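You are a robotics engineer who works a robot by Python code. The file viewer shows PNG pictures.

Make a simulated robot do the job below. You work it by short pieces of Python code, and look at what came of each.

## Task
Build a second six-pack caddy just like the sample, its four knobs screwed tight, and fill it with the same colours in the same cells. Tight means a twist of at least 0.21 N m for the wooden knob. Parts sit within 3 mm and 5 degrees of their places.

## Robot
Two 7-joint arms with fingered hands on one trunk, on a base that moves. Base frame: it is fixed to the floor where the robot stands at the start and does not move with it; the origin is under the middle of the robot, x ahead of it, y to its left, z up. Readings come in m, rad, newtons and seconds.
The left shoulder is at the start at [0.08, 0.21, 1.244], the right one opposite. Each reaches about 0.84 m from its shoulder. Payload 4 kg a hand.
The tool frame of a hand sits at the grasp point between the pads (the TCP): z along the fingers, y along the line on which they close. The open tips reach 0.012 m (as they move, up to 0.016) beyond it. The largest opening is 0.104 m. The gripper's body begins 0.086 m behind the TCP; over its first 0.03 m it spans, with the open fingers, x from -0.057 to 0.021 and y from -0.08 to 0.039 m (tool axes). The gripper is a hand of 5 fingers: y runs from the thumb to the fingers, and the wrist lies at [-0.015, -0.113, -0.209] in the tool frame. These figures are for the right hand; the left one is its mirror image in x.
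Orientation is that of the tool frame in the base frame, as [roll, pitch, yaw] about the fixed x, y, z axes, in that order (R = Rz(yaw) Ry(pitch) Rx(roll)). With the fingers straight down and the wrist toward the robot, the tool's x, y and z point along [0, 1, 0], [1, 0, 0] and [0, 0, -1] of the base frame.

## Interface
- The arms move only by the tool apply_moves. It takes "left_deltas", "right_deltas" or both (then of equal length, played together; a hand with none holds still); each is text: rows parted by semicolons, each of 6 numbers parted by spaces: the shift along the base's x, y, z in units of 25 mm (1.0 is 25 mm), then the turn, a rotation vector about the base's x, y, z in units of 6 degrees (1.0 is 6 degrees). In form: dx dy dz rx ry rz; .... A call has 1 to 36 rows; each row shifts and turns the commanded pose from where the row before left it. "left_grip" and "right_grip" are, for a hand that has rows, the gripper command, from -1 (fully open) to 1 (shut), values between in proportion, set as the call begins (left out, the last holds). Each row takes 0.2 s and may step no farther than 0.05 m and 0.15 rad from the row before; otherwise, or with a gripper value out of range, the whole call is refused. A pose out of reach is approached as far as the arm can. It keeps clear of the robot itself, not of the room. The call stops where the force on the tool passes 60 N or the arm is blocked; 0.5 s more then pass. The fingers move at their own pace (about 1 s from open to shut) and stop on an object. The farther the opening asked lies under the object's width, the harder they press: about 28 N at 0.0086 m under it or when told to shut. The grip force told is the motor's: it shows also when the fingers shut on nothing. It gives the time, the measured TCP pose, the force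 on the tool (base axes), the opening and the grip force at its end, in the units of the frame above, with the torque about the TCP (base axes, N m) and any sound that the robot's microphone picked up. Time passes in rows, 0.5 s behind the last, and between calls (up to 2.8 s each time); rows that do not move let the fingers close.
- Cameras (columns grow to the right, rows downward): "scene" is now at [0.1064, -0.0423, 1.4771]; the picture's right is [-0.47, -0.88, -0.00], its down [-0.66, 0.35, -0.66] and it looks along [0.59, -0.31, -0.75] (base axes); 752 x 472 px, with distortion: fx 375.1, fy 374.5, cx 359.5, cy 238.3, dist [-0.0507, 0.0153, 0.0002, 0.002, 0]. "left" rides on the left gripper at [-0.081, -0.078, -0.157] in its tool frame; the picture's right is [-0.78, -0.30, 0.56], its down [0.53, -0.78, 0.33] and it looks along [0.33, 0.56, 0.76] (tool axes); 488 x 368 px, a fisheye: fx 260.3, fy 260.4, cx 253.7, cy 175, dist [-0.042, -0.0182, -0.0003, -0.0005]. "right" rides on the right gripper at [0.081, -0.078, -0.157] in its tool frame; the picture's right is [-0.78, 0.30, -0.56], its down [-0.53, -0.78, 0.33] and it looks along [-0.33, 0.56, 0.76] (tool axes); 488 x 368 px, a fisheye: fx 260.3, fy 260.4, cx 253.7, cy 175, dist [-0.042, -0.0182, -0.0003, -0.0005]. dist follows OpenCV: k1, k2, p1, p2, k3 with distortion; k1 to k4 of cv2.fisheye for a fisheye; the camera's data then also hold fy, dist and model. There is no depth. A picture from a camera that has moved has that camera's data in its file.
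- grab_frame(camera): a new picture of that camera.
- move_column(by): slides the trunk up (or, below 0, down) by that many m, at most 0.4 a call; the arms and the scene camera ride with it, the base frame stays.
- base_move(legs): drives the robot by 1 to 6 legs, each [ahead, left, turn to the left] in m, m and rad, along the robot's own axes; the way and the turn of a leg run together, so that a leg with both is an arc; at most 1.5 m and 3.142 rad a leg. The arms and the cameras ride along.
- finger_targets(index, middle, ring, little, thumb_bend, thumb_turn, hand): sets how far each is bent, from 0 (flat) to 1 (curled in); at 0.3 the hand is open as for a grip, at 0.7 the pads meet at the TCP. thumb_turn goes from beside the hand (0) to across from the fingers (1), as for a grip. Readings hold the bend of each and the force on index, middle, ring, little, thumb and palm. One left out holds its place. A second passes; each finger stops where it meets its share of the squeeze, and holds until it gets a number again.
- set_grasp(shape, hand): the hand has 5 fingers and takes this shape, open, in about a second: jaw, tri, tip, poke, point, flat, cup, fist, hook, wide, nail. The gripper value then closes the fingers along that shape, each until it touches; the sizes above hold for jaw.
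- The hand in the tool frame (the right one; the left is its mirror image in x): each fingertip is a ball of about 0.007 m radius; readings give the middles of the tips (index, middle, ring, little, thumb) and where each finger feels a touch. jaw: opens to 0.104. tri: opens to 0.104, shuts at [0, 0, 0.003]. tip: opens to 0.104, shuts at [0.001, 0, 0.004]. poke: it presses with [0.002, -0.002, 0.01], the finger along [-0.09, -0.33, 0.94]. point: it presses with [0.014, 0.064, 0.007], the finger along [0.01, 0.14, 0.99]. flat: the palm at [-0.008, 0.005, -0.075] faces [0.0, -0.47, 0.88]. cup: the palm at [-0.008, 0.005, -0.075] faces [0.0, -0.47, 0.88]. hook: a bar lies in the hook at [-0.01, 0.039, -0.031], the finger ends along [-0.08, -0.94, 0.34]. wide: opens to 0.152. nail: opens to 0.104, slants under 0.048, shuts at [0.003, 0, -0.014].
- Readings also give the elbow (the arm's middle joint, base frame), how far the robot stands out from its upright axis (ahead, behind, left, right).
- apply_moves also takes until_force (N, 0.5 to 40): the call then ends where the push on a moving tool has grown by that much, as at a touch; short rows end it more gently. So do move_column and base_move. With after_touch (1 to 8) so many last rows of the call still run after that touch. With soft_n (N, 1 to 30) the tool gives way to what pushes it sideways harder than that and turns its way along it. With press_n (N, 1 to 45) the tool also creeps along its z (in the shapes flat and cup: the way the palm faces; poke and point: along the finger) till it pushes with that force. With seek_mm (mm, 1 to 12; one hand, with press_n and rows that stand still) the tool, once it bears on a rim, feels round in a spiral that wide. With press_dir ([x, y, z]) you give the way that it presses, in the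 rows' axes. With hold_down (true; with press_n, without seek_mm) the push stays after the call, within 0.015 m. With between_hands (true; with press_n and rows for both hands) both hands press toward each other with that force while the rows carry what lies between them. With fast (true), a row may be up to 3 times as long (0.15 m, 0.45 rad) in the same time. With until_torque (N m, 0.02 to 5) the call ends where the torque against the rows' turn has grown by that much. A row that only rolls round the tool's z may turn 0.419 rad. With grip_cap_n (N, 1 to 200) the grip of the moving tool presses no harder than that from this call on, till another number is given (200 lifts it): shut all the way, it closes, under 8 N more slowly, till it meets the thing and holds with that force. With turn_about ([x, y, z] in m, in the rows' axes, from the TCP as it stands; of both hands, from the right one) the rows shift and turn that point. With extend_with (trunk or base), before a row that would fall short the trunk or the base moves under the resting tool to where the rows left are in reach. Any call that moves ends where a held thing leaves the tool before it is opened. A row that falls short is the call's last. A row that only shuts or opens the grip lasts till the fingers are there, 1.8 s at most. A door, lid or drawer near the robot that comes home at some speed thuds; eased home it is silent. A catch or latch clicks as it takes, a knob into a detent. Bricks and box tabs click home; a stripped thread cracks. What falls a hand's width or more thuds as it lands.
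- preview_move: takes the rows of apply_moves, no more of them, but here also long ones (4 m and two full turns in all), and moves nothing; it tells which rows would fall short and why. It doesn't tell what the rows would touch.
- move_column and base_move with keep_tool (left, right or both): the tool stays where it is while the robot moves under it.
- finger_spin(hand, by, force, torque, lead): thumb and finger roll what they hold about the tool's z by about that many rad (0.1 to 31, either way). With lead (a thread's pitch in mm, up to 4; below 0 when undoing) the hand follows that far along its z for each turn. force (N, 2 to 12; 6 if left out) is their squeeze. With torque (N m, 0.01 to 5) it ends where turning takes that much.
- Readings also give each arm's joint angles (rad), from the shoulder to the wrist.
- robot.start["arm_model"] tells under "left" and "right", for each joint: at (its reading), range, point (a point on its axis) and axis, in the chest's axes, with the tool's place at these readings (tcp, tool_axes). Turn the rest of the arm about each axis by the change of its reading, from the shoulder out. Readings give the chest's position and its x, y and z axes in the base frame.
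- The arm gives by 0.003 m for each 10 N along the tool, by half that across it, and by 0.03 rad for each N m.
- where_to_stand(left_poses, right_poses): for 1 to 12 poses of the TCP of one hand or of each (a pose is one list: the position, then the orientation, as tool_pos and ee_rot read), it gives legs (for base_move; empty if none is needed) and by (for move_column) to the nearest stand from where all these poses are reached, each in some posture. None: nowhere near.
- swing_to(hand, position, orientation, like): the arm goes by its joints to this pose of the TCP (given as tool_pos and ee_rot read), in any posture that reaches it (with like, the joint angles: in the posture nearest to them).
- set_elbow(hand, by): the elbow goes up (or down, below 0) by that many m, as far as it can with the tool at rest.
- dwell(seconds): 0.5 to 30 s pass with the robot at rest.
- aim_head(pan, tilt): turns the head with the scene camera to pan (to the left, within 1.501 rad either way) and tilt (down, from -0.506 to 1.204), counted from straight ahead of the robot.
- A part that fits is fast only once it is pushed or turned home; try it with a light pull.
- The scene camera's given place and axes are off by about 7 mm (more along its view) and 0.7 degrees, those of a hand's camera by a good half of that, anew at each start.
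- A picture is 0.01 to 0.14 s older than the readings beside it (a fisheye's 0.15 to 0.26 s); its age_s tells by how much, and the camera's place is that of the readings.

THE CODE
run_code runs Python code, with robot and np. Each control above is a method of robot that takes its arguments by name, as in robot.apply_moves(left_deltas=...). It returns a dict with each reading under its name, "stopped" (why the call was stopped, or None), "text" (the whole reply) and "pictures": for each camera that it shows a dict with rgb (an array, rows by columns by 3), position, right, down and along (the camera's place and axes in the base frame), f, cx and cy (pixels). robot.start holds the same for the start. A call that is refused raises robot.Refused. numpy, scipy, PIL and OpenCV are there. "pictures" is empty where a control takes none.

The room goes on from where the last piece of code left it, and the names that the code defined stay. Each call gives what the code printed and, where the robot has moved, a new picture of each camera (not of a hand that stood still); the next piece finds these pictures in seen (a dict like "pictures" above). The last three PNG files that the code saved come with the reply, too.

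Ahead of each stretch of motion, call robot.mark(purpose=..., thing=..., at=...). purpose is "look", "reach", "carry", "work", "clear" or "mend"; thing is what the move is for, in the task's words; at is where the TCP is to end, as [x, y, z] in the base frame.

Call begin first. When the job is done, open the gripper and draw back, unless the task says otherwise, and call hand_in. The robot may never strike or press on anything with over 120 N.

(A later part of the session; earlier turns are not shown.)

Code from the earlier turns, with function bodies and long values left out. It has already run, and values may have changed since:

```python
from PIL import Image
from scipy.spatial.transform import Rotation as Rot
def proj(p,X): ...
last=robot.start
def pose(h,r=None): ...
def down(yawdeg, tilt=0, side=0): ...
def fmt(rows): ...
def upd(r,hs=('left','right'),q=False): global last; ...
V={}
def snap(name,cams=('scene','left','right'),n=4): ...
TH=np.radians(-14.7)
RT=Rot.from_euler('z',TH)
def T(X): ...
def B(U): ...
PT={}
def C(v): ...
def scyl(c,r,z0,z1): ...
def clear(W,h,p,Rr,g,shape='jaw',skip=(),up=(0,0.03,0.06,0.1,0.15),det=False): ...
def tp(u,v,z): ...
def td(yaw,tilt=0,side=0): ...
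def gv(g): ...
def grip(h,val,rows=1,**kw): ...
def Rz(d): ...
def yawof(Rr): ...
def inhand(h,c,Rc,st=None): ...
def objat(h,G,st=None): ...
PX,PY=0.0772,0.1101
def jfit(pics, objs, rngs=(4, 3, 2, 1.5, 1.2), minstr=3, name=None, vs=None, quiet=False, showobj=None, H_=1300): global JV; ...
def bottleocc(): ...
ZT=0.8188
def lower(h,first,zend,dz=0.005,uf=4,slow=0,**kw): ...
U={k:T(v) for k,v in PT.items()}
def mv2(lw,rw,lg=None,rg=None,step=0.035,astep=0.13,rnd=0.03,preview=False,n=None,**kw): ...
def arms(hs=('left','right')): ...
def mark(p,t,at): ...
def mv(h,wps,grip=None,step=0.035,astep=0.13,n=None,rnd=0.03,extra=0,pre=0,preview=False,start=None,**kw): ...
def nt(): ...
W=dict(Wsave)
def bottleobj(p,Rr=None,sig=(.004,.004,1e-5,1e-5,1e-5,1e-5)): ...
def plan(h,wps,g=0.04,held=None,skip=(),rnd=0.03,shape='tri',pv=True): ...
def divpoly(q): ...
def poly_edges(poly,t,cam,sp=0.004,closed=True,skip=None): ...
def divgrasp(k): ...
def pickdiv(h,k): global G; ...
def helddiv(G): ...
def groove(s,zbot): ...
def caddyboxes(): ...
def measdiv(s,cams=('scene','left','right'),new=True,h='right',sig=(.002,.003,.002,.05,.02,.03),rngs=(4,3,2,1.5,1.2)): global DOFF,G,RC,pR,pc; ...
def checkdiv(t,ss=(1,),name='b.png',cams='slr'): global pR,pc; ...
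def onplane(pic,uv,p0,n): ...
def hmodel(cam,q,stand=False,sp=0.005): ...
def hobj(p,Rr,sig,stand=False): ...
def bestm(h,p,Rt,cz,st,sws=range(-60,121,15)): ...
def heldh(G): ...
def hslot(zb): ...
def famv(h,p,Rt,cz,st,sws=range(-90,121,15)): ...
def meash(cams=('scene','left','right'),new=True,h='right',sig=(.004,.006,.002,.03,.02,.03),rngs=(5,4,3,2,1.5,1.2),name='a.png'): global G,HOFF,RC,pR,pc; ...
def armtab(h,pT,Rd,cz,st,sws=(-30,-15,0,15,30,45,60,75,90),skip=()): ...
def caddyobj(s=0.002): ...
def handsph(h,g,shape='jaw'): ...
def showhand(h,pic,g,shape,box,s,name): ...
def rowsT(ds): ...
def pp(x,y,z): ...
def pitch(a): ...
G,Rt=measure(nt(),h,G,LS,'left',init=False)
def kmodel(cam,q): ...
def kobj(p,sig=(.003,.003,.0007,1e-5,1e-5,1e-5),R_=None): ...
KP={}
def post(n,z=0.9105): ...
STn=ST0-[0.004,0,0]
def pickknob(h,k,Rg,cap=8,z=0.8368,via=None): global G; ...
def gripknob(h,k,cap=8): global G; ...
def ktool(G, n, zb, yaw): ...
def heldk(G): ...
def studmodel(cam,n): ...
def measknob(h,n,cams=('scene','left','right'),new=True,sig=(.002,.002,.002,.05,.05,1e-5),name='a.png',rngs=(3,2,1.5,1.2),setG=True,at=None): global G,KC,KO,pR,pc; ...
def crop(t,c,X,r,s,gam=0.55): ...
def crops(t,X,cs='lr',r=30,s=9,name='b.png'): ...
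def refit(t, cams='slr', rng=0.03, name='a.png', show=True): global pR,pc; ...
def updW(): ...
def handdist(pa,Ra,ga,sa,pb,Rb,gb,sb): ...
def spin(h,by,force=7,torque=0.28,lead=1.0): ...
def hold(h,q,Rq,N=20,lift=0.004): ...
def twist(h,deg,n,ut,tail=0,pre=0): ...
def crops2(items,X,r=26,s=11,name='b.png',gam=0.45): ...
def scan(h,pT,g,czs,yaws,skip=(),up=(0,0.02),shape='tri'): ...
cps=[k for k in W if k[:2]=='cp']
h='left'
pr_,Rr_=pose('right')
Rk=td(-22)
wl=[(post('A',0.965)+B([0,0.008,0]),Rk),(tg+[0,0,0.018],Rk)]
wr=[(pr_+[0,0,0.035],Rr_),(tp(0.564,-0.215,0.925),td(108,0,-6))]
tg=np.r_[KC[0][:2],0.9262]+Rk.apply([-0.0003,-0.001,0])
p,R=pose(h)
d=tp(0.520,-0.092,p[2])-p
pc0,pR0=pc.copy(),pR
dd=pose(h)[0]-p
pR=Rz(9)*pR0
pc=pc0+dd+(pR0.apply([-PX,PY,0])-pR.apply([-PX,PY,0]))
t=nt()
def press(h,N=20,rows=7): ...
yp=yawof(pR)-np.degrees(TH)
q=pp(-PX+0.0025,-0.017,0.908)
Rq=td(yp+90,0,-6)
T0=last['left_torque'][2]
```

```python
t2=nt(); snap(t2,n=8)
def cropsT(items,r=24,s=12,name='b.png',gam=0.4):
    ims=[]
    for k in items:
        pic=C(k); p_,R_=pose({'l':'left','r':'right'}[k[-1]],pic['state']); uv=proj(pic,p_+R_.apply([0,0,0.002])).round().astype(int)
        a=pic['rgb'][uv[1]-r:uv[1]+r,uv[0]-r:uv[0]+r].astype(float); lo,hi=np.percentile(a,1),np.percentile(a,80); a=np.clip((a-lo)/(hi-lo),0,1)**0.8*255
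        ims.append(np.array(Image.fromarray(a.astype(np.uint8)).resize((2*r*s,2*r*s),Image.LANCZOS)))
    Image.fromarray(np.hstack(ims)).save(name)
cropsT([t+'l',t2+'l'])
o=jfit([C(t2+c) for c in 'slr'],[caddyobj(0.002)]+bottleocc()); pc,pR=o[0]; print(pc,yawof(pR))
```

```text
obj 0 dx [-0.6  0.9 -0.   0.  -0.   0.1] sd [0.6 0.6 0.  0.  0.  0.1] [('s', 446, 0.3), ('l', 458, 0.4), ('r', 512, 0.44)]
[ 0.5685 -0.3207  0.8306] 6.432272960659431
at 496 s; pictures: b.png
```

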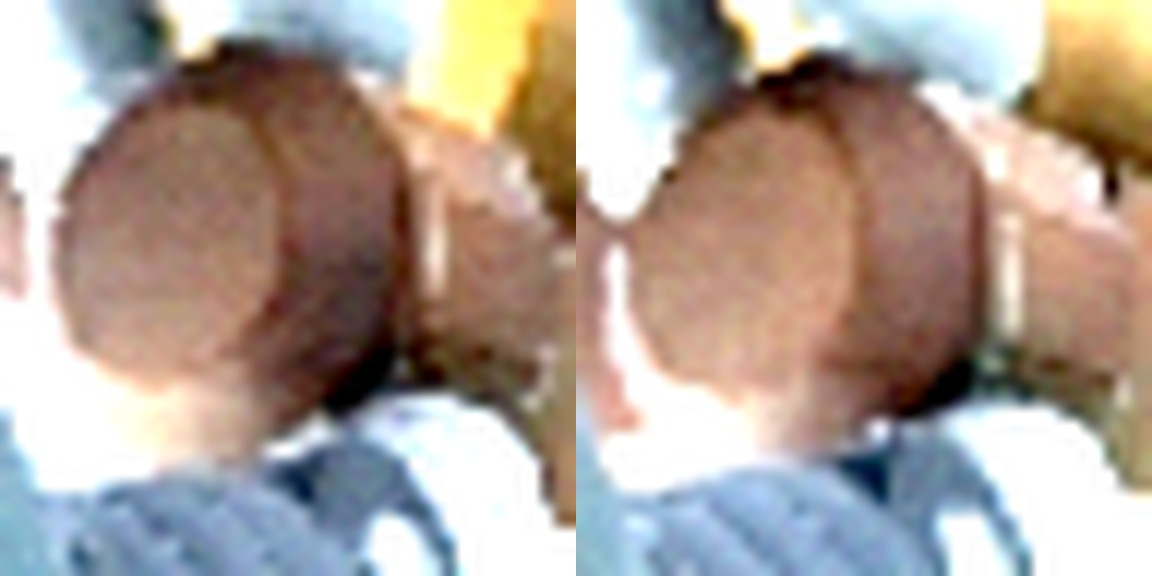

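```python
r=twist(h,6,2,0.25,tail=2)
r=upd(robot.dwell(seconds=0.5),(h,)); print([ (k,r[k]) for k in r if 'mean' in k])
```

```text
t 498.2 stopped: None
  left pos [ 0.4793 -0.2203  0.9243] rot [ 3.141 -0.006  0.561] F [-2.1, 0.4, 2.0] T [0.01, -0.03, 0.33] gap 0.016 gf 24.8 ff [12.8, 16.0, 0.0, 0.0, 29.1, 0.0]
  right pos [ 0.4965 -0.344   0.9046] rot [ 3.135  0.108 -3.034] F [0.4, -4.2, 24.0] T [-0.06, 0.04, 0.02] gap 0.0081 gf 0.1 ff [13.2, 0.1, 0.1, 0.0, 10.0, 0.0]
turned 5.8 [[-0.0064, 0.0106, 0.0042], [0.0061, 0.0126, 0.0056], None, None, [-0.0008, -0.0141, 0.0032]] [[-0.0085, 0.0152, 0.0043], [0.0084, 0.0148, 0.0036], [-0.0011, -0.0177, 0.0024]] []
t 498.7 stopped: None
  left pos [ 0.4789 -0.2204  0.9241] rot [-3.141 -0.004  0.561] F [-3.2, 0.1, 2.2] T [0.03, -0.02, 0.31] gap 0.0159 gf 25.2 ff [10.3, 15.7, 0.0, 0.0, 28.9, 0.0]
[('left_mean force', [-2.94, -0.18, 1.75]), ('right_mean force', [0.7, -3.13, 22.99])]
at 499 s; pictures: scene, left
```

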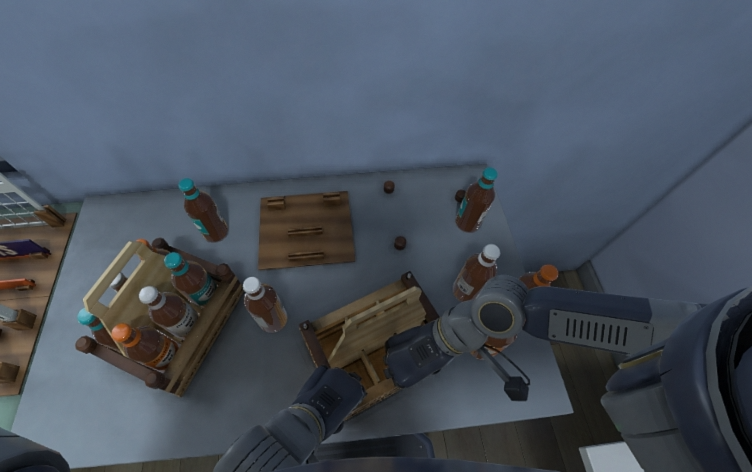

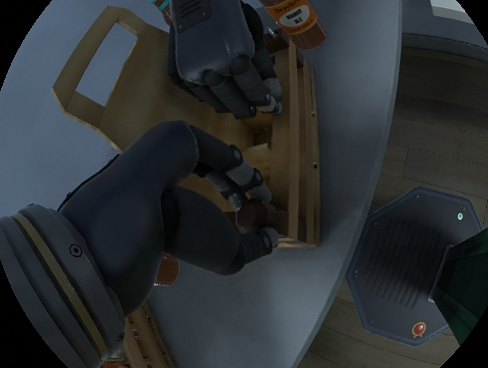

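```python
updW(); W['kA']=scyl(T(post('A')),0.0135,0.91,0.9355)
p,R=pose(h)
for yk in(-60,-75):
    Rg=td(yk); hov=np.r_[KP['k2'][:2],0.90]
    wps=[(p+[0,0,0.04],R),(pp(-0.03,0.155,1.03),td(-50)),(pp(0.10,0.135,1.055),td(-55)),(tp(0.83,-0.13,1.0),td(yk+5)),(hov+[0,0,0.03],Rg),(hov,Rg),(hov-[0,0,0.063],Rg)]
    plan(h,wps,0.04,skip=('kA','tA','k2'),rnd=0.025)
    print(armtab(h,np.r_[U['k2'][:2],0.837],down(yk),1.37,STn))
```

```text
hand clear [(6, 'cp9', 0), (20, 'chandle', 11), (22, 'cp7', 0), (41, 'cp4', 0)] of 70
arm clear [(28, 'chandle'), (87, 'bW2'), (127, 'tB')] end q [-0.67  0.68  0.26  0.56  0.3  -0.72 -0.8 ] elbow [ 0.57 -0.    1.13]
24 every row is in reach
-30:11chandle/0.54 -15:27chandle/0.54 0:43chandle/0.54 15:60chandle/0.54 30:63bW2/0.54 45:66bW2/0.54 60:74bW2/0.54 75:84bW2/0.54 90:97bW2/0.54
hand clear [(6, 'cp9', 0), (20, 'chandle', 11), (22, 'cp7', 0), (41, 'cp4', 0)] of 70
arm clear [(43, 'chandle'), (91, 'bW2'), (143, 'tB')] end q [-0.6   0.8   0.29  0.38  0.43 -0.81 -1.2 ] elbow [ 0.6  -0.01  1.15]
24 every row is in reach
-30:35chandle/0.36 -15:45chandle/0.36 0:59chandle/0.36 15:74chandle/0.36 30:74bW2/0.36 45:77bW2/0.36 60:84bW2/0.36 75:92bW2/0.36 90:102bW2/0.36
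at 499 s; pictures: scene
```

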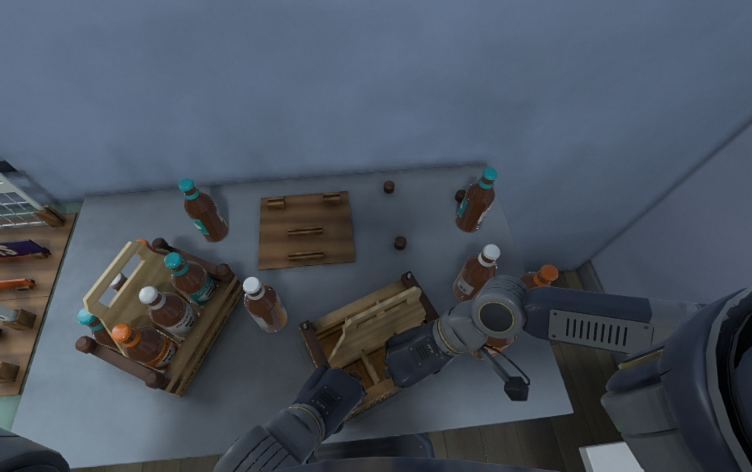

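```python
yk=-70; Rg=td(yk); hov=np.r_[KP['k2'][:2],0.93]
wps=[(p+[0,0,0.04],R),(pp(-0.03,0.16,1.03),td(-50)),(pp(0.10,0.14,1.06),td(-55)),(tp(0.83,-0.13,1.01),td(yk+5)),(hov,Rg)]
if plan(h,wps,0.04,skip=('kA','tA','k2'),rnd=0.025):
    mark('clear','knob',p+[0,0,0.04])
    grip(h,gv(0.04),grip_cap_n=10)
    mark('reach','knob',np.r_[KP['k2'][:2],0.8368])
    mv(h,wps,rnd=0.025); arms()
    d=clear(W,h,T(pose(h)[0]),down(yk),0.104,'tip',det=True,up=(0,)); print(d)
    if d[0][0]>12:
        upd(robot.set_grasp(shape='tip',hand=h),(h,))
        plan(h,[(hov-[0,0,0.093],Rg)],0.04,shape='tip',skip=('k2',),pv=False)
```

```text
hand clear [(6, 'cp9', 0), (22, 'chandle', 10), (22, 'cp7', 0), (41, 'cp4', 0)] of 62
arm clear [(38, 'chandle'), (105, 'bW2'), (155, 'cp9')] end q [-0.69  0.7   0.31  0.86  0.29 -1.09 -0.89] elbow [ 0.57 -0.01  1.13]
21 every row is in reach
t 500.2 stopped: None
  left pos [ 0.4804 -0.2219  0.9243] rot [ 3.141 -0.005  0.553] F [1.3, 0.1, 0.3] T [-0.03, 0.01, -0.01] gap 0.04 gf 0.1 ff [0.0, 0.0, 0.0, 0.1, 0.1, 0.0]
t 504.8 stopped: None
  left pos [ 0.7723 -0.4621  0.9291] rot [-3.139  0.001  0.088] F [-0.6, 0.6, -0.4] T [-0.02, -0.01, -0.02] gap 0.04 gf 0.0 ff [0.1, 0.0, 0.0, 0.0, 0.0, 0.0]
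   left q [-0.703, 0.691, 0.33, 0.887, 0.279, -1.108, -0.892] elbow [ 0.567 -0.009  1.126] tcp [ 0.864 -0.251  0.929] chest 1.3692
   right q [1.328, 1.018, -2.456, 1.946, 1.29, -0.71, -1.283] elbow [ 0.483 -0.569  1.222] tcp [ 0.567 -0.206  0.905] chest 1.3692
[(74, 'bT1'), (81, 'chandle'), (85, 'k2'), (93, 'cp8')]
t 505.7 stopped: None
  left pos [ 0.7725 -0.462   0.9291] rot [-3.139  0.002  0.093] F [-0.2, 0.7, -1.0] T [-0.05, 0.01, 0.05] gap 0.102 gf 0.1 ff [0.0, 0.1, 0.1, 0.1, 0.0, 0.0]
hand clear [(69, 'tC', 9), (74, 'cstand', 9), (78, 'chandle', 9), (78, 'cp8', 9)] of 10
arm clear [(34, 'chandle'), (89, 'bW2'), (136, 'tB')] end q [-0.65  0.75  0.35  0.48  0.35 -0.79 -1.08] elbow [ 0.58 -0.01  1.14]
at 506 s; pictures: scene, left
```

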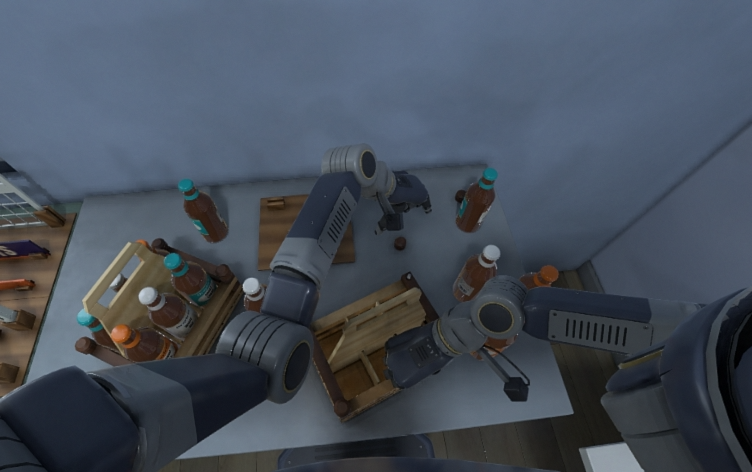

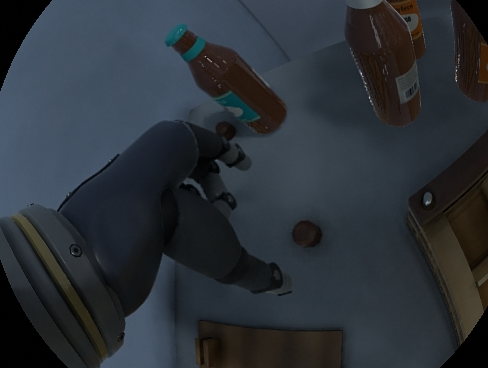

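```python
t=nt(); snap(t,('scene','left'),n=4); tK4=t
o=jfit([C(t+'s'),C(t+'l')],[kobj(KP['k2']),kobj(KP['k4']),bottleobj(np.r_[PT['bT1'][:2],ZT],None,[.003,.003,.001,1e-5,1e-5,1e-5])],minstr=2,name='b.png',showobj=[1,2],H_=900); print([T(x[0]).round(4) for x in o])
KP['k2']=o[0][0]
mv(h,[(np.r_[KP['k2'][:2],0.868],Rg)],n=4,grip=gv(0.04))
t=nt(); snap(t,('scene','left'),n=3); o=jfit([C(t+'s'),C(t+'l')],[kobj(KP['k2'])],minstr=2); KP['k2']=o[0][0]; print(T(KP['k2']))
pickknob(h,'k2',Rg)
```

```text
obj 0 dx [ 0.8 -0.4  0.1 -0.   0.  -0. ] sd [0.9 0.9 0.7 0.  0.  0. ] [('s', 58, 0.14), ('l', 70, 0.22)]
 obj 1 dx [ 0.1 -0.4  0.  -0.   0.  -0. ] sd [1.1 1.2 0.7 0.  0.  0. ] [('s', 69, 0.18), ('l', 15, 0.11)]
 obj 2 dx [ 1.2 -1.  -0.2  0.  -0.  -0. ] sd [1.  1.1 0.7 0.  0.  0. ] [('s', 71, 0.56), ('l', 64, 0.48)]
[array([ 0.8643, -0.2522,  0.8201]), array([ 0.9811, -0.4255,  0.8198]), array([ 0.9063, -0.4236,  0.8186])]
t 507.1 stopped: None
  left pos [ 0.7692 -0.4625  0.8673] rot [-3.139  0.002  0.093] F [0.4, 0.0, 0.4] T [-0.01, 0.02, 0.01] gap 0.0417 gf 0.1 ff [0.1, 0.0, 0.1, 0.0, 0.1, 0.1]
 obj 0 dx [-0.2  0.  -0.   0.   0.   0. ] sd [1.1 1.1 0.7 0.  0.  0. ] [('l', 53, 0.24)]
[ 0.8641 -0.2522  0.8201]
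t 509.0 stopped: None
  left pos [ 0.7728 -0.4635  0.8387] rot [-3.139  0.002  0.093] F [0.3, -0.4, 0.2] T [-0.02, -0.03, -0.01] gap 0.0389 gf 0.1 ff [0.0, 0.0, 0.0, 0.1, 0.1, 0.0]
t 510.5 stopped: None
  left pos [ 0.7726 -0.4633  0.8382] rot [-3.139  0.002  0.093] F [-0.1, -0.6, -0.5] T [-0.02, -0.03, 0.02] gap 0.0227 gf 7.8 ff [7.1, 0.1, 0.1, 0.0, 7.2, 0.0]
[[-0.0009, 0.0129, 0.0027], None, None, None, [-0.0006, -0.0141, 0.0024]] [[0.0003, 0.018, 0.0039], [0.0003, -0.0194, 0.0033]]
 obj 0 dx [-0.3 -1.7  0.1  0.3  0.   0. ] sd [0.9 1.  0.7 1.  1.  0. ] [('s', 26, 0.17), ('l', 49, 0.44)]
G [-0.0012  0.0015  0.018 ] axis in tool [-0.002  0.002 -1.   ]
at 510 s; pictures: scene, left, b.png, a.png
```

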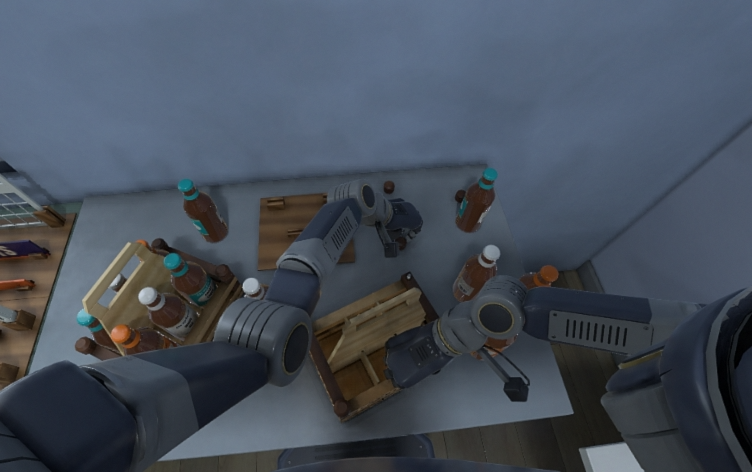

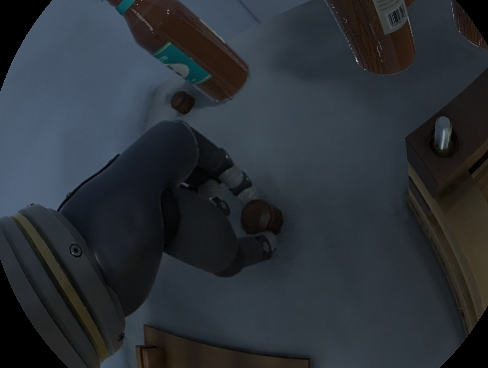

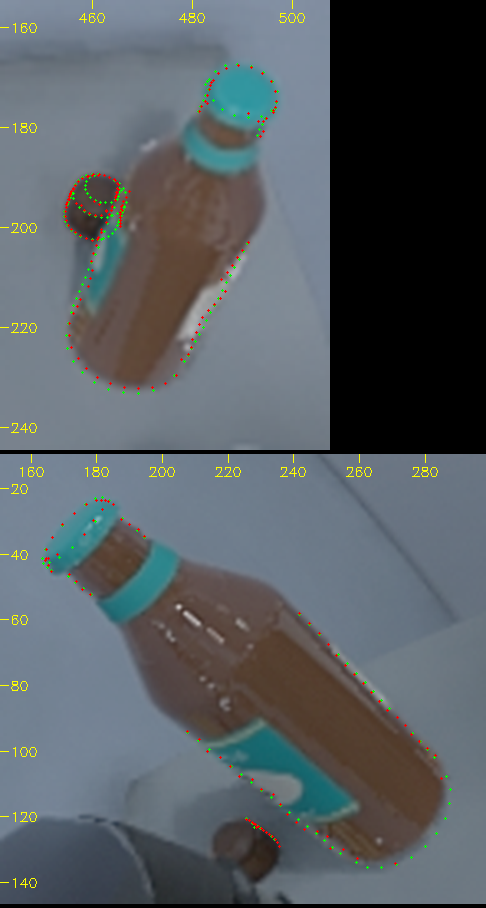

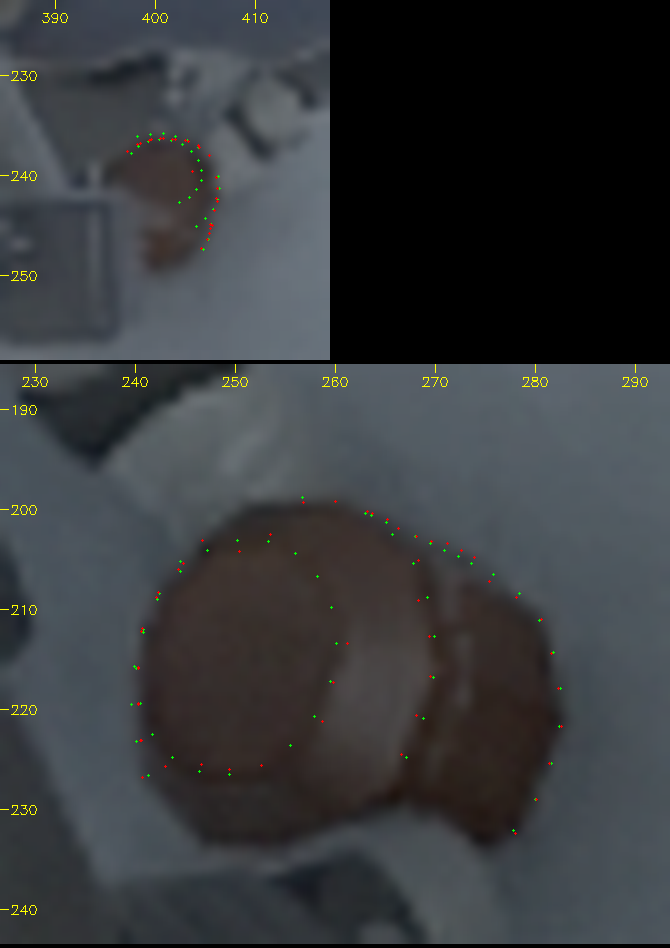

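```python
KP['k4']=np.r_[B([0.981,-0.4253,0])[:2],0.8198]; U['k4']=T(KP['k4']); W['k4']=scyl(U['k4'],0.0133,ZT,0.8448)
print([(a,clear(W,h,T(post('B',0.926)),down(a),0.036,'tri',skip=['tB']+cps,det=True,up=(0,0.02))[0]) for a in range(-30,-136,-15)])
print([(a,clear(W,h,T(post('B',0.927)),down(a),0.104,'tri',skip=['tB'],det=True,up=(0,))[:2]) for a in (-45,-55,-65)])
p,R=pose(h); f=ktool(G,'B',0.931,-55)
wps=[(p+[0,0,0.05],R),(tp(0.80,-0.17,0.955),td(-65)),(f[0]+B([0.01,-0.02,0.015]),f[1]),f]
plan(h,wps,0.026,held=heldk(G),shape='tip',skip=('tB',),rnd=0.025)
```

```text
[(-30, (17, 'bW2')), (-45, (19, 'bW2')), (-60, (21, 'bW2')), (-75, (18, 'bW2')), (-90, (19, 'bW2')), (-105, (17, 'bW2')), (-120, (19, 'bW2')), (-135, (16, 'chandle'))]
[(-45, [(19, 'bW2'), (26, 'cp6')]), (-55, [(22, 'bW2'), (25, 'cp6')]), (-65, [(21, 'bW2'), (25, 'cp4')])]
hand clear [(23, 'bW2', 36), (25, 'chandle', 23), (28, 'cp9', 36), (47, 'cp6', 36)] of 37
held clear [(16, 'cp9', 36), (36, 'cp6', 36), (48, 'bW2', 36), (54, 'cp4', 28)]
arm clear [(35, 'chandle'), (90, 'bW2'), (141, 'tC')] end q [-0.74 -0.36  0.38  2.05  0.49 -1.17 -0.6 ] elbow [0.34 0.19 1.09]
13 every row is in reach
at 510 s; pictures: scene
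```

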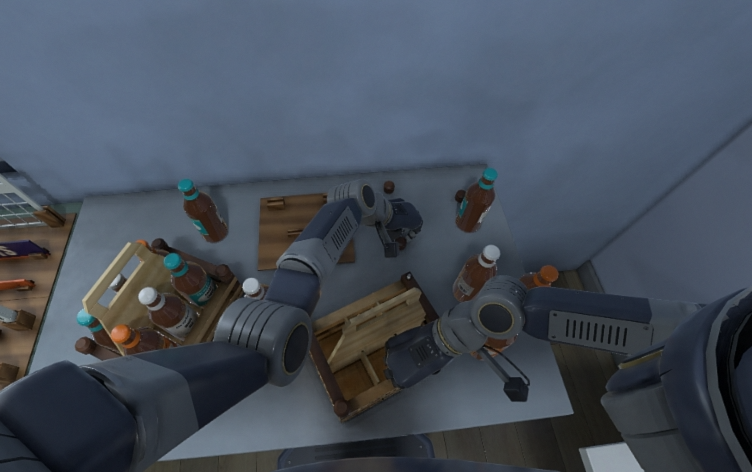

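```python
mark('carry','knob',ktool(G,'B',0.913,-55)[0])
mv(h,wps,rnd=0.025,step=0.028)
t=measknob(h,'B')
```

```text
t 514.2 stopped: None
  left pos [ 0.6344 -0.2009  0.949 ] rot [ 3.132 -0.002  0.349] F [-0.1, -0.6, -0.2] T [0.03, 0.02, 0.02] gap 0.0228 gf 7.8 ff [7.1, 0.0, 0.0, 0.0, 7.1, 0.0]
 obj 0 dx [ 0.1  0.1  1.5 -0.4  0.5 -0. ] sd [0.8 0.9 1.2 1.8 1.5 0. ] [('s', 34, 0.72), ('l', 49, 0.31)]
 obj 1 dx [ 0.3  0.   0.   0.  -0.  -0.2] sd [0.6 0.5 0.  0.  0.  0.1] [('s', 584, 0.36), ('l', 795, 0.33), ('r', 540, 0.41)]
knob off (base xy, mm) [0.4 0. ] bottom z 0.9325 tilt [0.1 0.9] G [-0.0011  0.0015  0.0165] plate [ 0.5688 -0.3206  0.8306] 6.23
at 514 s; pictures: scene, left, a.png
```

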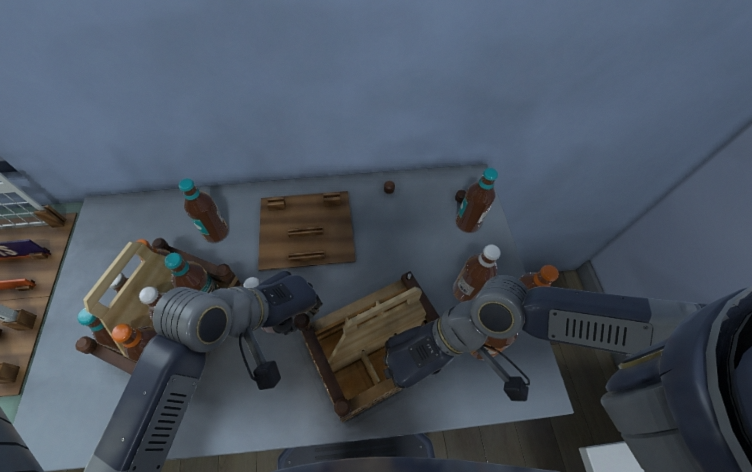

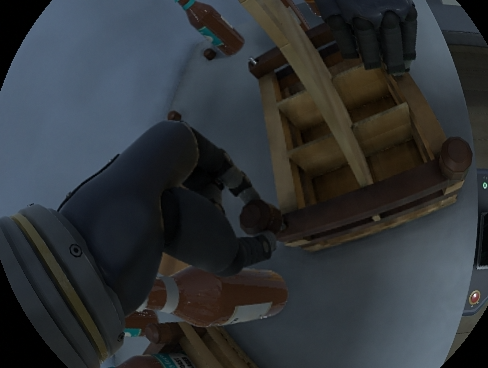

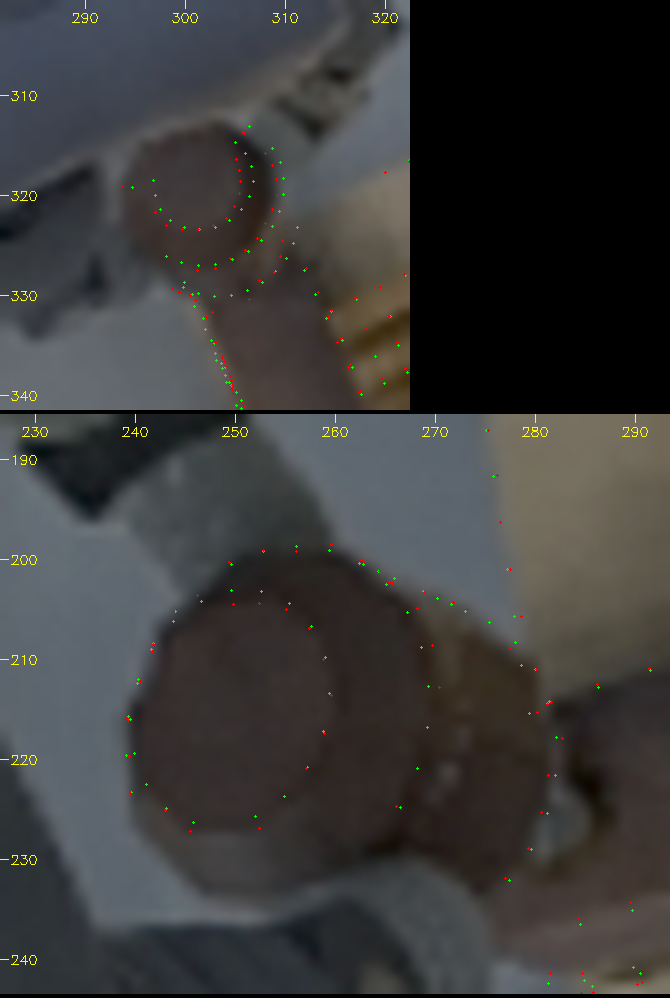

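```python
G=(np.array([-0.0005,-0.0006,0.0172]),G[1])
t=measknob(h,'B',new=False,sig=(.001,.001,.001,.02,.02,1e-5),rngs=(2,1.5,1.2))
```

```text
obj 0 dx [-0.3 -1.   0.9  0.2  0.   0. ] sd [0.6 0.6 0.7 1.  0.9 0. ] [('s', 33, 0.36), ('l', 44, 0.45)]
 obj 1 dx [ 0.1  0.3 -0.   0.  -0.   0. ] sd [0.5 0.5 0.  0.  0.  0.1] [('s', 583, 0.36), ('l', 801, 0.32), ('r', 540, 0.4)]
knob off (base xy, mm) [0.2 0.8] bottom z 0.9327 tilt [0.2 0.7] G [-0.0008  0.0003  0.0163] plate [ 0.5688 -0.3203  0.8306] 6.24
at 514 s; pictures: a.png
```

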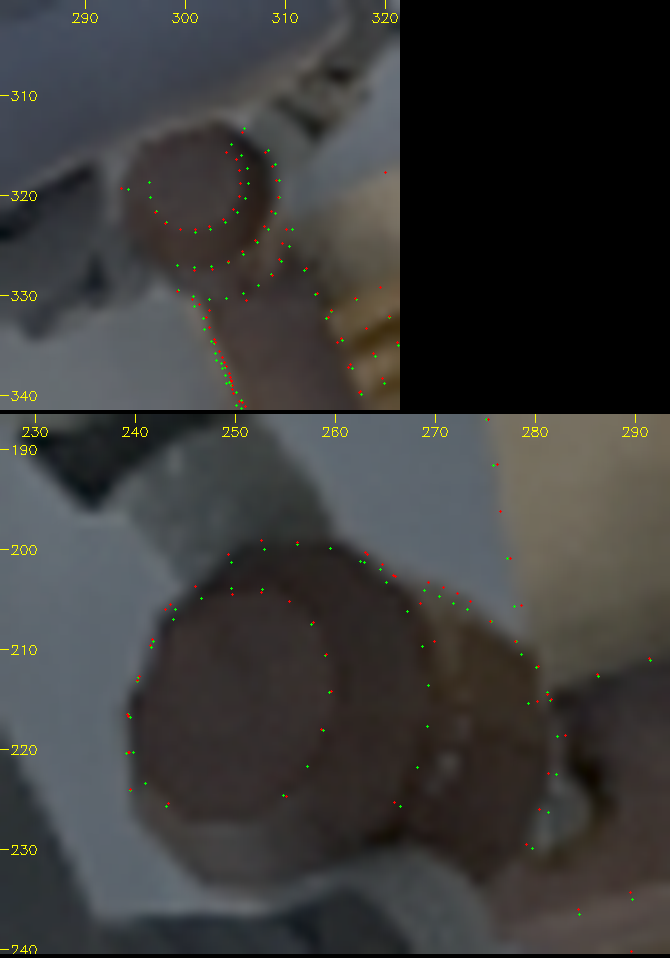

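```python
p,R=pose(h); f=(p+np.r_[-KO[:2],-0.002],R)
lower(h,f,p[2]-0.0215,dz=0.002,uf=2.5); print('knob bottom by hand',objat(h,G)[0],last.get(h+'_touch'))
t=measknob(h,'B',sig=(.001,.001,.0015,.02,.02,1e-5))
```

```text
t 517.0 stopped: stopped in row 11 (left hand): the force on the tool changed by as much as was asked; the commanded pose now lies on the row's line, as far along as the tool got
  left pos [ 0.6344 -0.2021  0.9311] rot [ 3.131 -0.003  0.355] F [0.6, 1.0, 1.3] T [-0.04, -0.01, -0.02] gap 0.0237 gf 8.2 ff [7.2, 0.0, 0.0, 0.0, 7.9, 0.0]
knob bottom by hand [ 0.6338 -0.2028  0.9148] [[-0.0009, 0.0132, 0.0031], None, None, None, [-0.0004, -0.0142, 0.0026]]
 obj 0 dx [-1.2 -0.1 -1.   0.2 -0.2 -0. ] sd [0.6 0.6 0.9 1.  1.  0. ] [('s', 31, 0.17), ('l', 48, 0.32)]
 obj 1 dx [-0.3 -0.8  0.   0.  -0.  -0. ] sd [0.5 0.5 0.  0.  0.  0.1] [('s', 581, 0.36), ('l', 777, 0.34), ('r', 540, 0.39)]
knob off (base xy, mm) [-0.6 -0. ] bottom z 0.9139 tilt [-0.1  0.5] G [-0.002   0.0003  0.0172] plate [ 0.5686 -0.3211  0.8306] 6.23
at 517 s; pictures: scene, left, a.png
```

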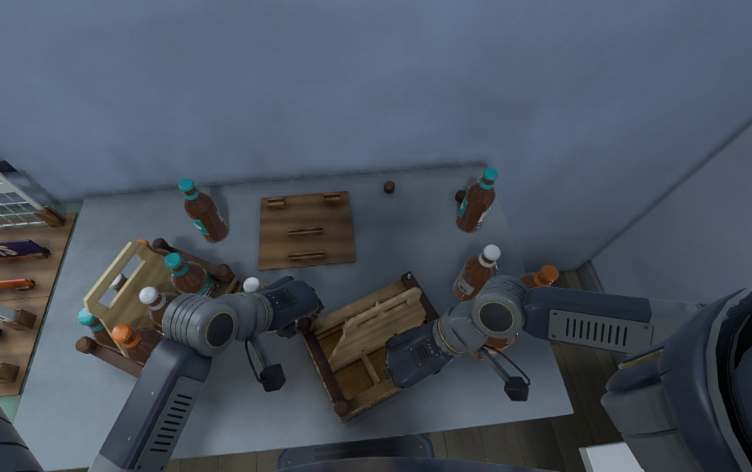

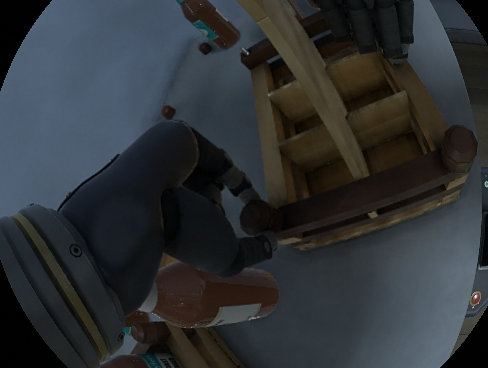

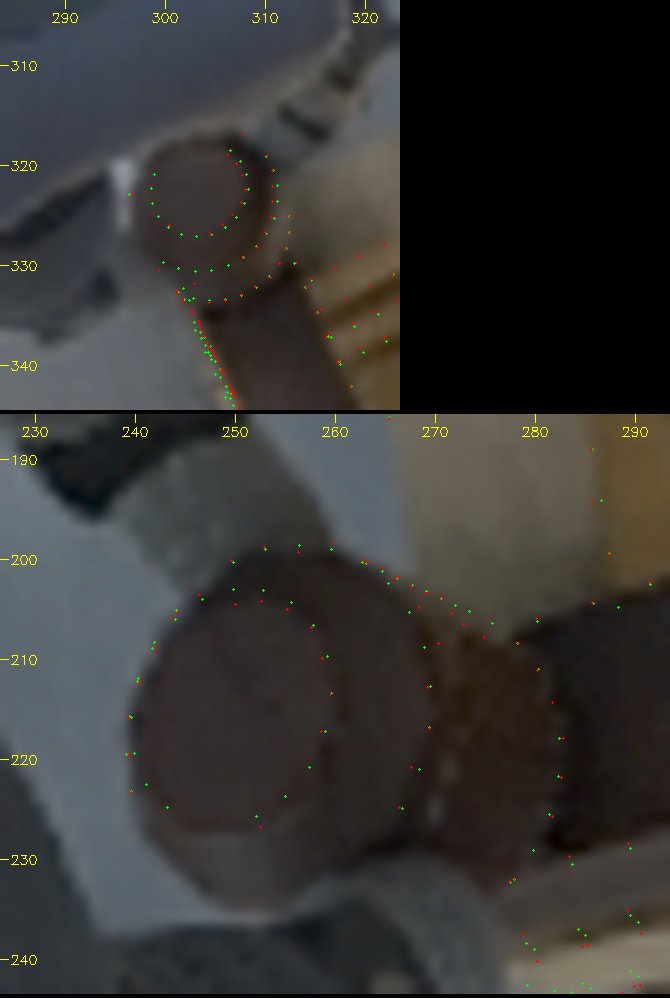

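```python
mark('work','knob',pose(h)[0]-[0,0,0.003])
r=spin(h,6.0,force=4,torque=0.07,lead=1.5)
def mk(h,n,z,name='a.png'): return measknob(h,n,setG=False,at=(post(n,z),Rot.identity()),sig=(.001,.001,.002,.02,.02,1e-5),name=name)
t=mk(h,'B',0.9125)
```

```text
t 586.9 stopped: it turns too hard, or the strokes slip, at about 0.04 N m
  left pos [ 0.6324 -0.2016  0.9294] rot [3.137 0.    0.699] F [0.3, 1.1, -0.4] T [0.03, 0.0, 0.0] gap 0.0431 gf 0.1 ff [0.0, 0.0, 0.0, 0.0, 0.0, 0.0]
  right pos [ 0.495  -0.3415  0.9046] rot [ 3.134  0.107 -3.033] F [0.1, -0.2, 22.9] T [-0.01, 0.03, -0.04] gap 0.0061 gf 0.0 ff [11.5, 0.1, 0.0, 0.0, 10.7, 0.0]
[('stopped', 'it turns too hard, or the strokes slip, at about 0.04 N m'), ('t', 586.9), ('fingers rolled', 5.952), ('strokes', 12)] [[0.0, 0.0291, 0.0043], [0.0003, -0.0293, 0.0025]]
 obj 0 dx [-0.4  0.6  0.6 -0.3  0.   0. ] sd [0.7 0.5 1.  1.  1.  0. ] [('s', 34, 0.28), ('l', 55, 0.44)]
 obj 1 dx [ 0.5  0.4  0.  -0.   0.   0.1] sd [0.6 0.5 0.  0.  0.  0.1] [('s', 547, 0.34), ('l', 372, 0.68), ('r', 529, 0.43)]
knob off (base xy, mm) [-0.8  0.1] bottom z 0.9131 tilt [0.  0.3] G [-0.0003  0.0011  0.0163] plate [ 0.569  -0.3207  0.8306] 6.29
at 587 s; pictures: scene, left, a.png
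```

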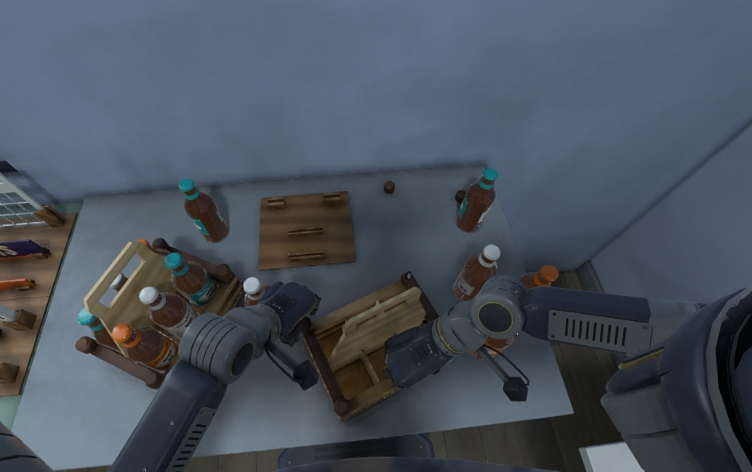

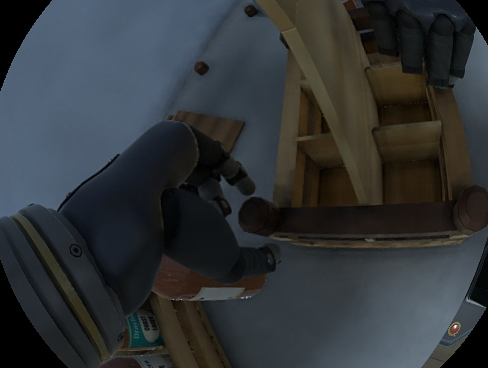

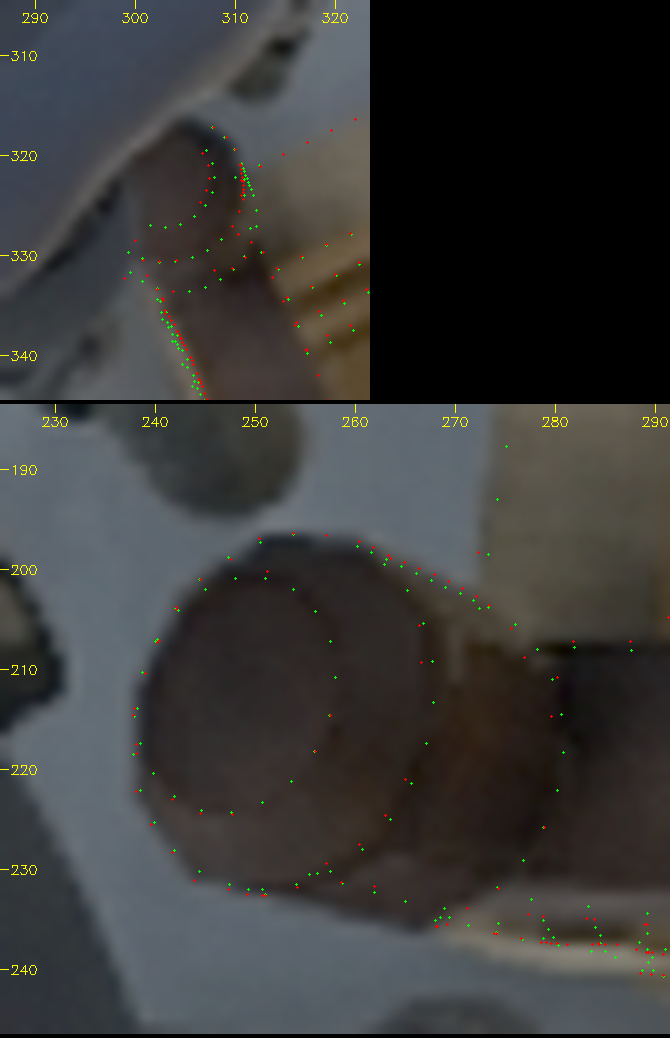

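```python
def kheight(t,n,cams='slr',z0=0.912,h=None,name=None):
    global pc,pR
    o=jfit([C(t+c) for c in cams],[caddyobj(0.0015),dict(kobj(post(n,z0),[1e-5]*6),model=None)]+bottleocc(),quiet=True); pc,pR=o[0]; pics=list(JV)
    o=jfit(pics,[kobj(post(n,z0),(.0004,.0004,.003,1e-5,1e-5,1e-5)),dict(caddyobj(1e-5),model=None)]+bottleocc(),vs=[1e-5]*6,minstr=2,rngs=(3,2,1.5,1.2),name=name)
    a=o[0][0]; s='knob %s bottom %.4f plate %s %.2f'%(n,a[2],pc.round(4),yawof(pR))
    if h: s+=' in tool %s'%inhand(h,a,Rot.identity(),V[t+cams[0]]['state'])[0].round(4)
    print(s); return a
kheight(str(int(t)-1),'B',h=h); kheight(t,'B',h=h,name='a.png'); kheight(t,'A',z0=0.911); kheight(str(int(t)-1),'A',z0=0.911)
```

```text
obj 0 dx [-0.1 -0.1  1.   0.  -0.  -0. ] sd [0.3 0.3 0.6 0.  0.  0. ] [('s', 28, 0.19), ('l', 52, 0.42)]
knob B bottom 0.9130 plate [ 0.5682 -0.3213  0.8306] 6.24 in tool [-0.0019  0.0006  0.0181]
 obj 0 dx [-0.1  0.  -2.  -0.  -0.   0. ] sd [0.4 0.2 0.6 0.  0.  0. ] [('s', 35, 0.46), ('l', 47, 0.46)]
knob B bottom 0.9100 plate [ 0.5693 -0.3206  0.8306] 6.32 in tool [0.0004 0.0016 0.0194]
 obj 0 dx [-0.5  0.2 -0.1 -0.  -0.   0. ] sd [0.2 0.2 0.3 0.  0.  0. ] [('s', 68, 0.17), ('l', 26, 0.49), ('r', 48, 0.24)]
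knob A bottom 0.9109 plate [ 0.5697 -0.3203  0.8306] 6.36
 obj 0 dx [-0.4  0.3 -0.6 -0.  -0.   0. ] sd [0.2 0.2 0.3 0.  0.  0. ] [('s', 69, 0.28), ('l', 65, 0.51), ('r', 52, 0.24)]
knob A bottom 0.9104 plate [ 0.5684 -0.3212  0.8306] 6.25
at 587 s; pictures: a.png
```

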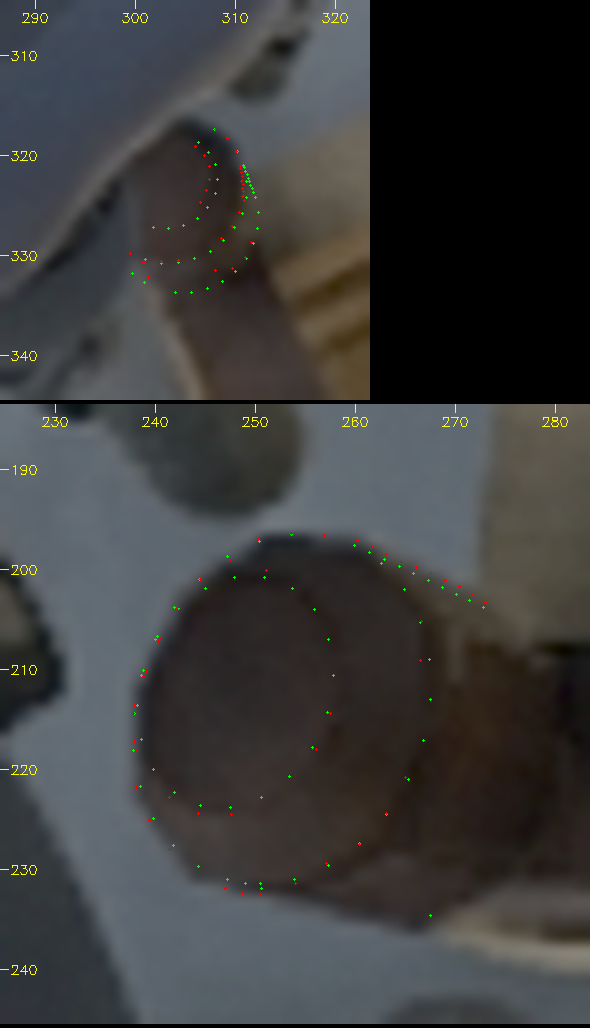

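```python
p,R=pose(h); print(yawof(R)-90-np.degrees(TH))
d=clear(W,h,T(p),RT.inv()*R,0.104,'tri',skip=['tB'],det=True,up=(0,)); print(d)
def wstroke(h,n,y0,deg,cap=25,ut=0.16,z=0.9262,step=5.0,regrip=True):
    Rk=td(y0); tg=post(n,z)+Rk.apply([0.0003*(1 if h=='left' else -1)*0,-0.001,0])+KB
    if regrip:
        mv(h,[(tg,Rk)],grip=gv(0.038),astep=0.3 if False else 0.14,pre=0)
        grip(h,1.0,rows=4,grip_cap_n=cap); print(last.get(h+'_touch'))
    k=int(np.ceil(deg/step)); return twist(h,deg,k,ut)
KB=np.zeros(3)
if d[0][0]>8:
    upd(robot.set_grasp(shape='tri',hand=h),(h,))
    Rk=td(-36); tg=p+R.apply([0.0,0.0005,0]); tg[2]=0.9262
    mv(h,[(tg,Rk)],n=3,grip=gv(0.038))
    grip(h,1.0,rows=4,grip_cap_n=24); print(last.get(h+'_touch'))
    r=twist(h,85,17,0.2)
```

```text
-35.25025012035546
[(19, 'bW2'), (32, 'cp6'), (35, 'cp9'), (47, 'cp4')]
t 587.8 stopped: None
  left pos [ 0.6326 -0.2018  0.9293] rot [3.137 0.    0.699] F [0.6, 0.4, 0.0] T [-0.05, 0.02, 0.0] gap 0.0964 gf 0.1 ff [0.1, 0.0, 0.0, 0.0, 0.0, 0.0]
t 588.9 stopped: None
  left pos [ 0.6325 -0.2024  0.9261] rot [ 3.14  -0.001  0.689] F [0.3, -0.8, -0.1] T [-0.01, -0.03, 0.01] gap 0.0461 gf 0.0 ff [0.0, 0.1, 0.0, 0.1, 0.0, 0.0]
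t 591.1 stopped: None
  left pos [ 0.6326 -0.2022  0.9258] rot [3.138 0.    0.693] F [0.2, -0.3, 0.2] T [-0.02, -0.02, 0.0] gap 0.0178 gf 20.2 ff [10.5, 6.4, 0.0, 0.0, 17.5, 0.1]
[[-0.0078, 0.0114, 0.0035], [0.006, 0.0107, 0.0032], None, None, [-0.0016, -0.013, 0.0031]]
t 594.9 stopped: None
  left pos [ 0.6336 -0.2019  0.9249] rot [ 3.139 -0.001 -0.797] F [2.2, 0.7, -0.1] T [-0.02, 0.04, 0.01] gap 0.0161 gf 23.9 ff [13.4, 8.1, 0.0, 0.0, 22.3, 0.0]
  right pos [ 0.4957 -0.3418  0.9038] rot [ 3.134  0.105 -3.033] F [-1.2, -1.0, 22.9] T [0.01, 0.04, 0.0] gap 0.0059 gf 0.1 ff [11.6, 0.1, 0.0, 0.0, 11.4, 0.0]
turned 85.4 [[-0.0073, 0.0123, 0.0042], [0.007, 0.0113, 0.0047], None, None, [-0.0014, -0.0137, 0.0037]] [[-0.0076, 0.0155, 0.0037], [0.0098, 0.0146, 0.0028], [0.0013, -0.0177, 0.0028]] []
at 595 s; pictures: scene, left
```

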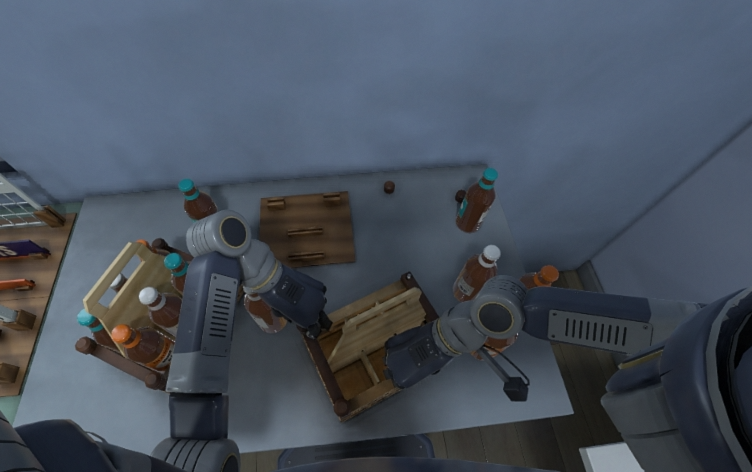

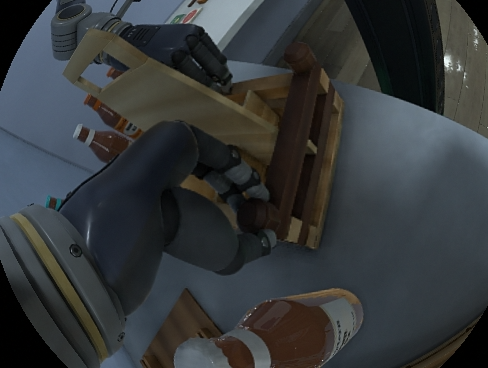

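```python
t=nt(); snap(t,n=5); a=kheight(t,'B',h=h,name='a.png'); kheight(t,'A',z0=0.911); arms()
cropsT([t+'l'],r=34,s=12)
```

```text
obj 0 dx [-0.2  0.1  1.5 -0.  -0.   0. ] sd [0.3 0.4 0.6 0.  0.  0. ] [('s', 17, 0.56), ('l', 33, 0.52)]
knob B bottom 0.9135 plate [ 0.569  -0.3203  0.8306] 6.07 in tool [0.0006 0.0002 0.0115]
 obj 0 dx [-0.4  0.2 -0.6 -0.  -0.  -0. ] sd [0.2 0.2 0.3 0.  0.  0. ] [('s', 62, 0.21), ('l', 57, 0.64), ('r', 52, 0.26)]
knob A bottom 0.9104 plate [ 0.5691 -0.3201  0.8306] 6.08
   left q [-0.75, 0.117, 0.63, 1.63, 0.562, -1.946, -1.824] elbow [0.445 0.087 1.07 ] tcp [ 0.664 -0.035  0.925] chest 1.3695
   right q [1.325, 1.018, -2.456, 1.944, 1.288, -0.709, -1.281] elbow [ 0.486 -0.569  1.225] tcp [ 0.566 -0.205  0.904] chest 1.3695
at 595 s; pictures: a.png, b.png
```

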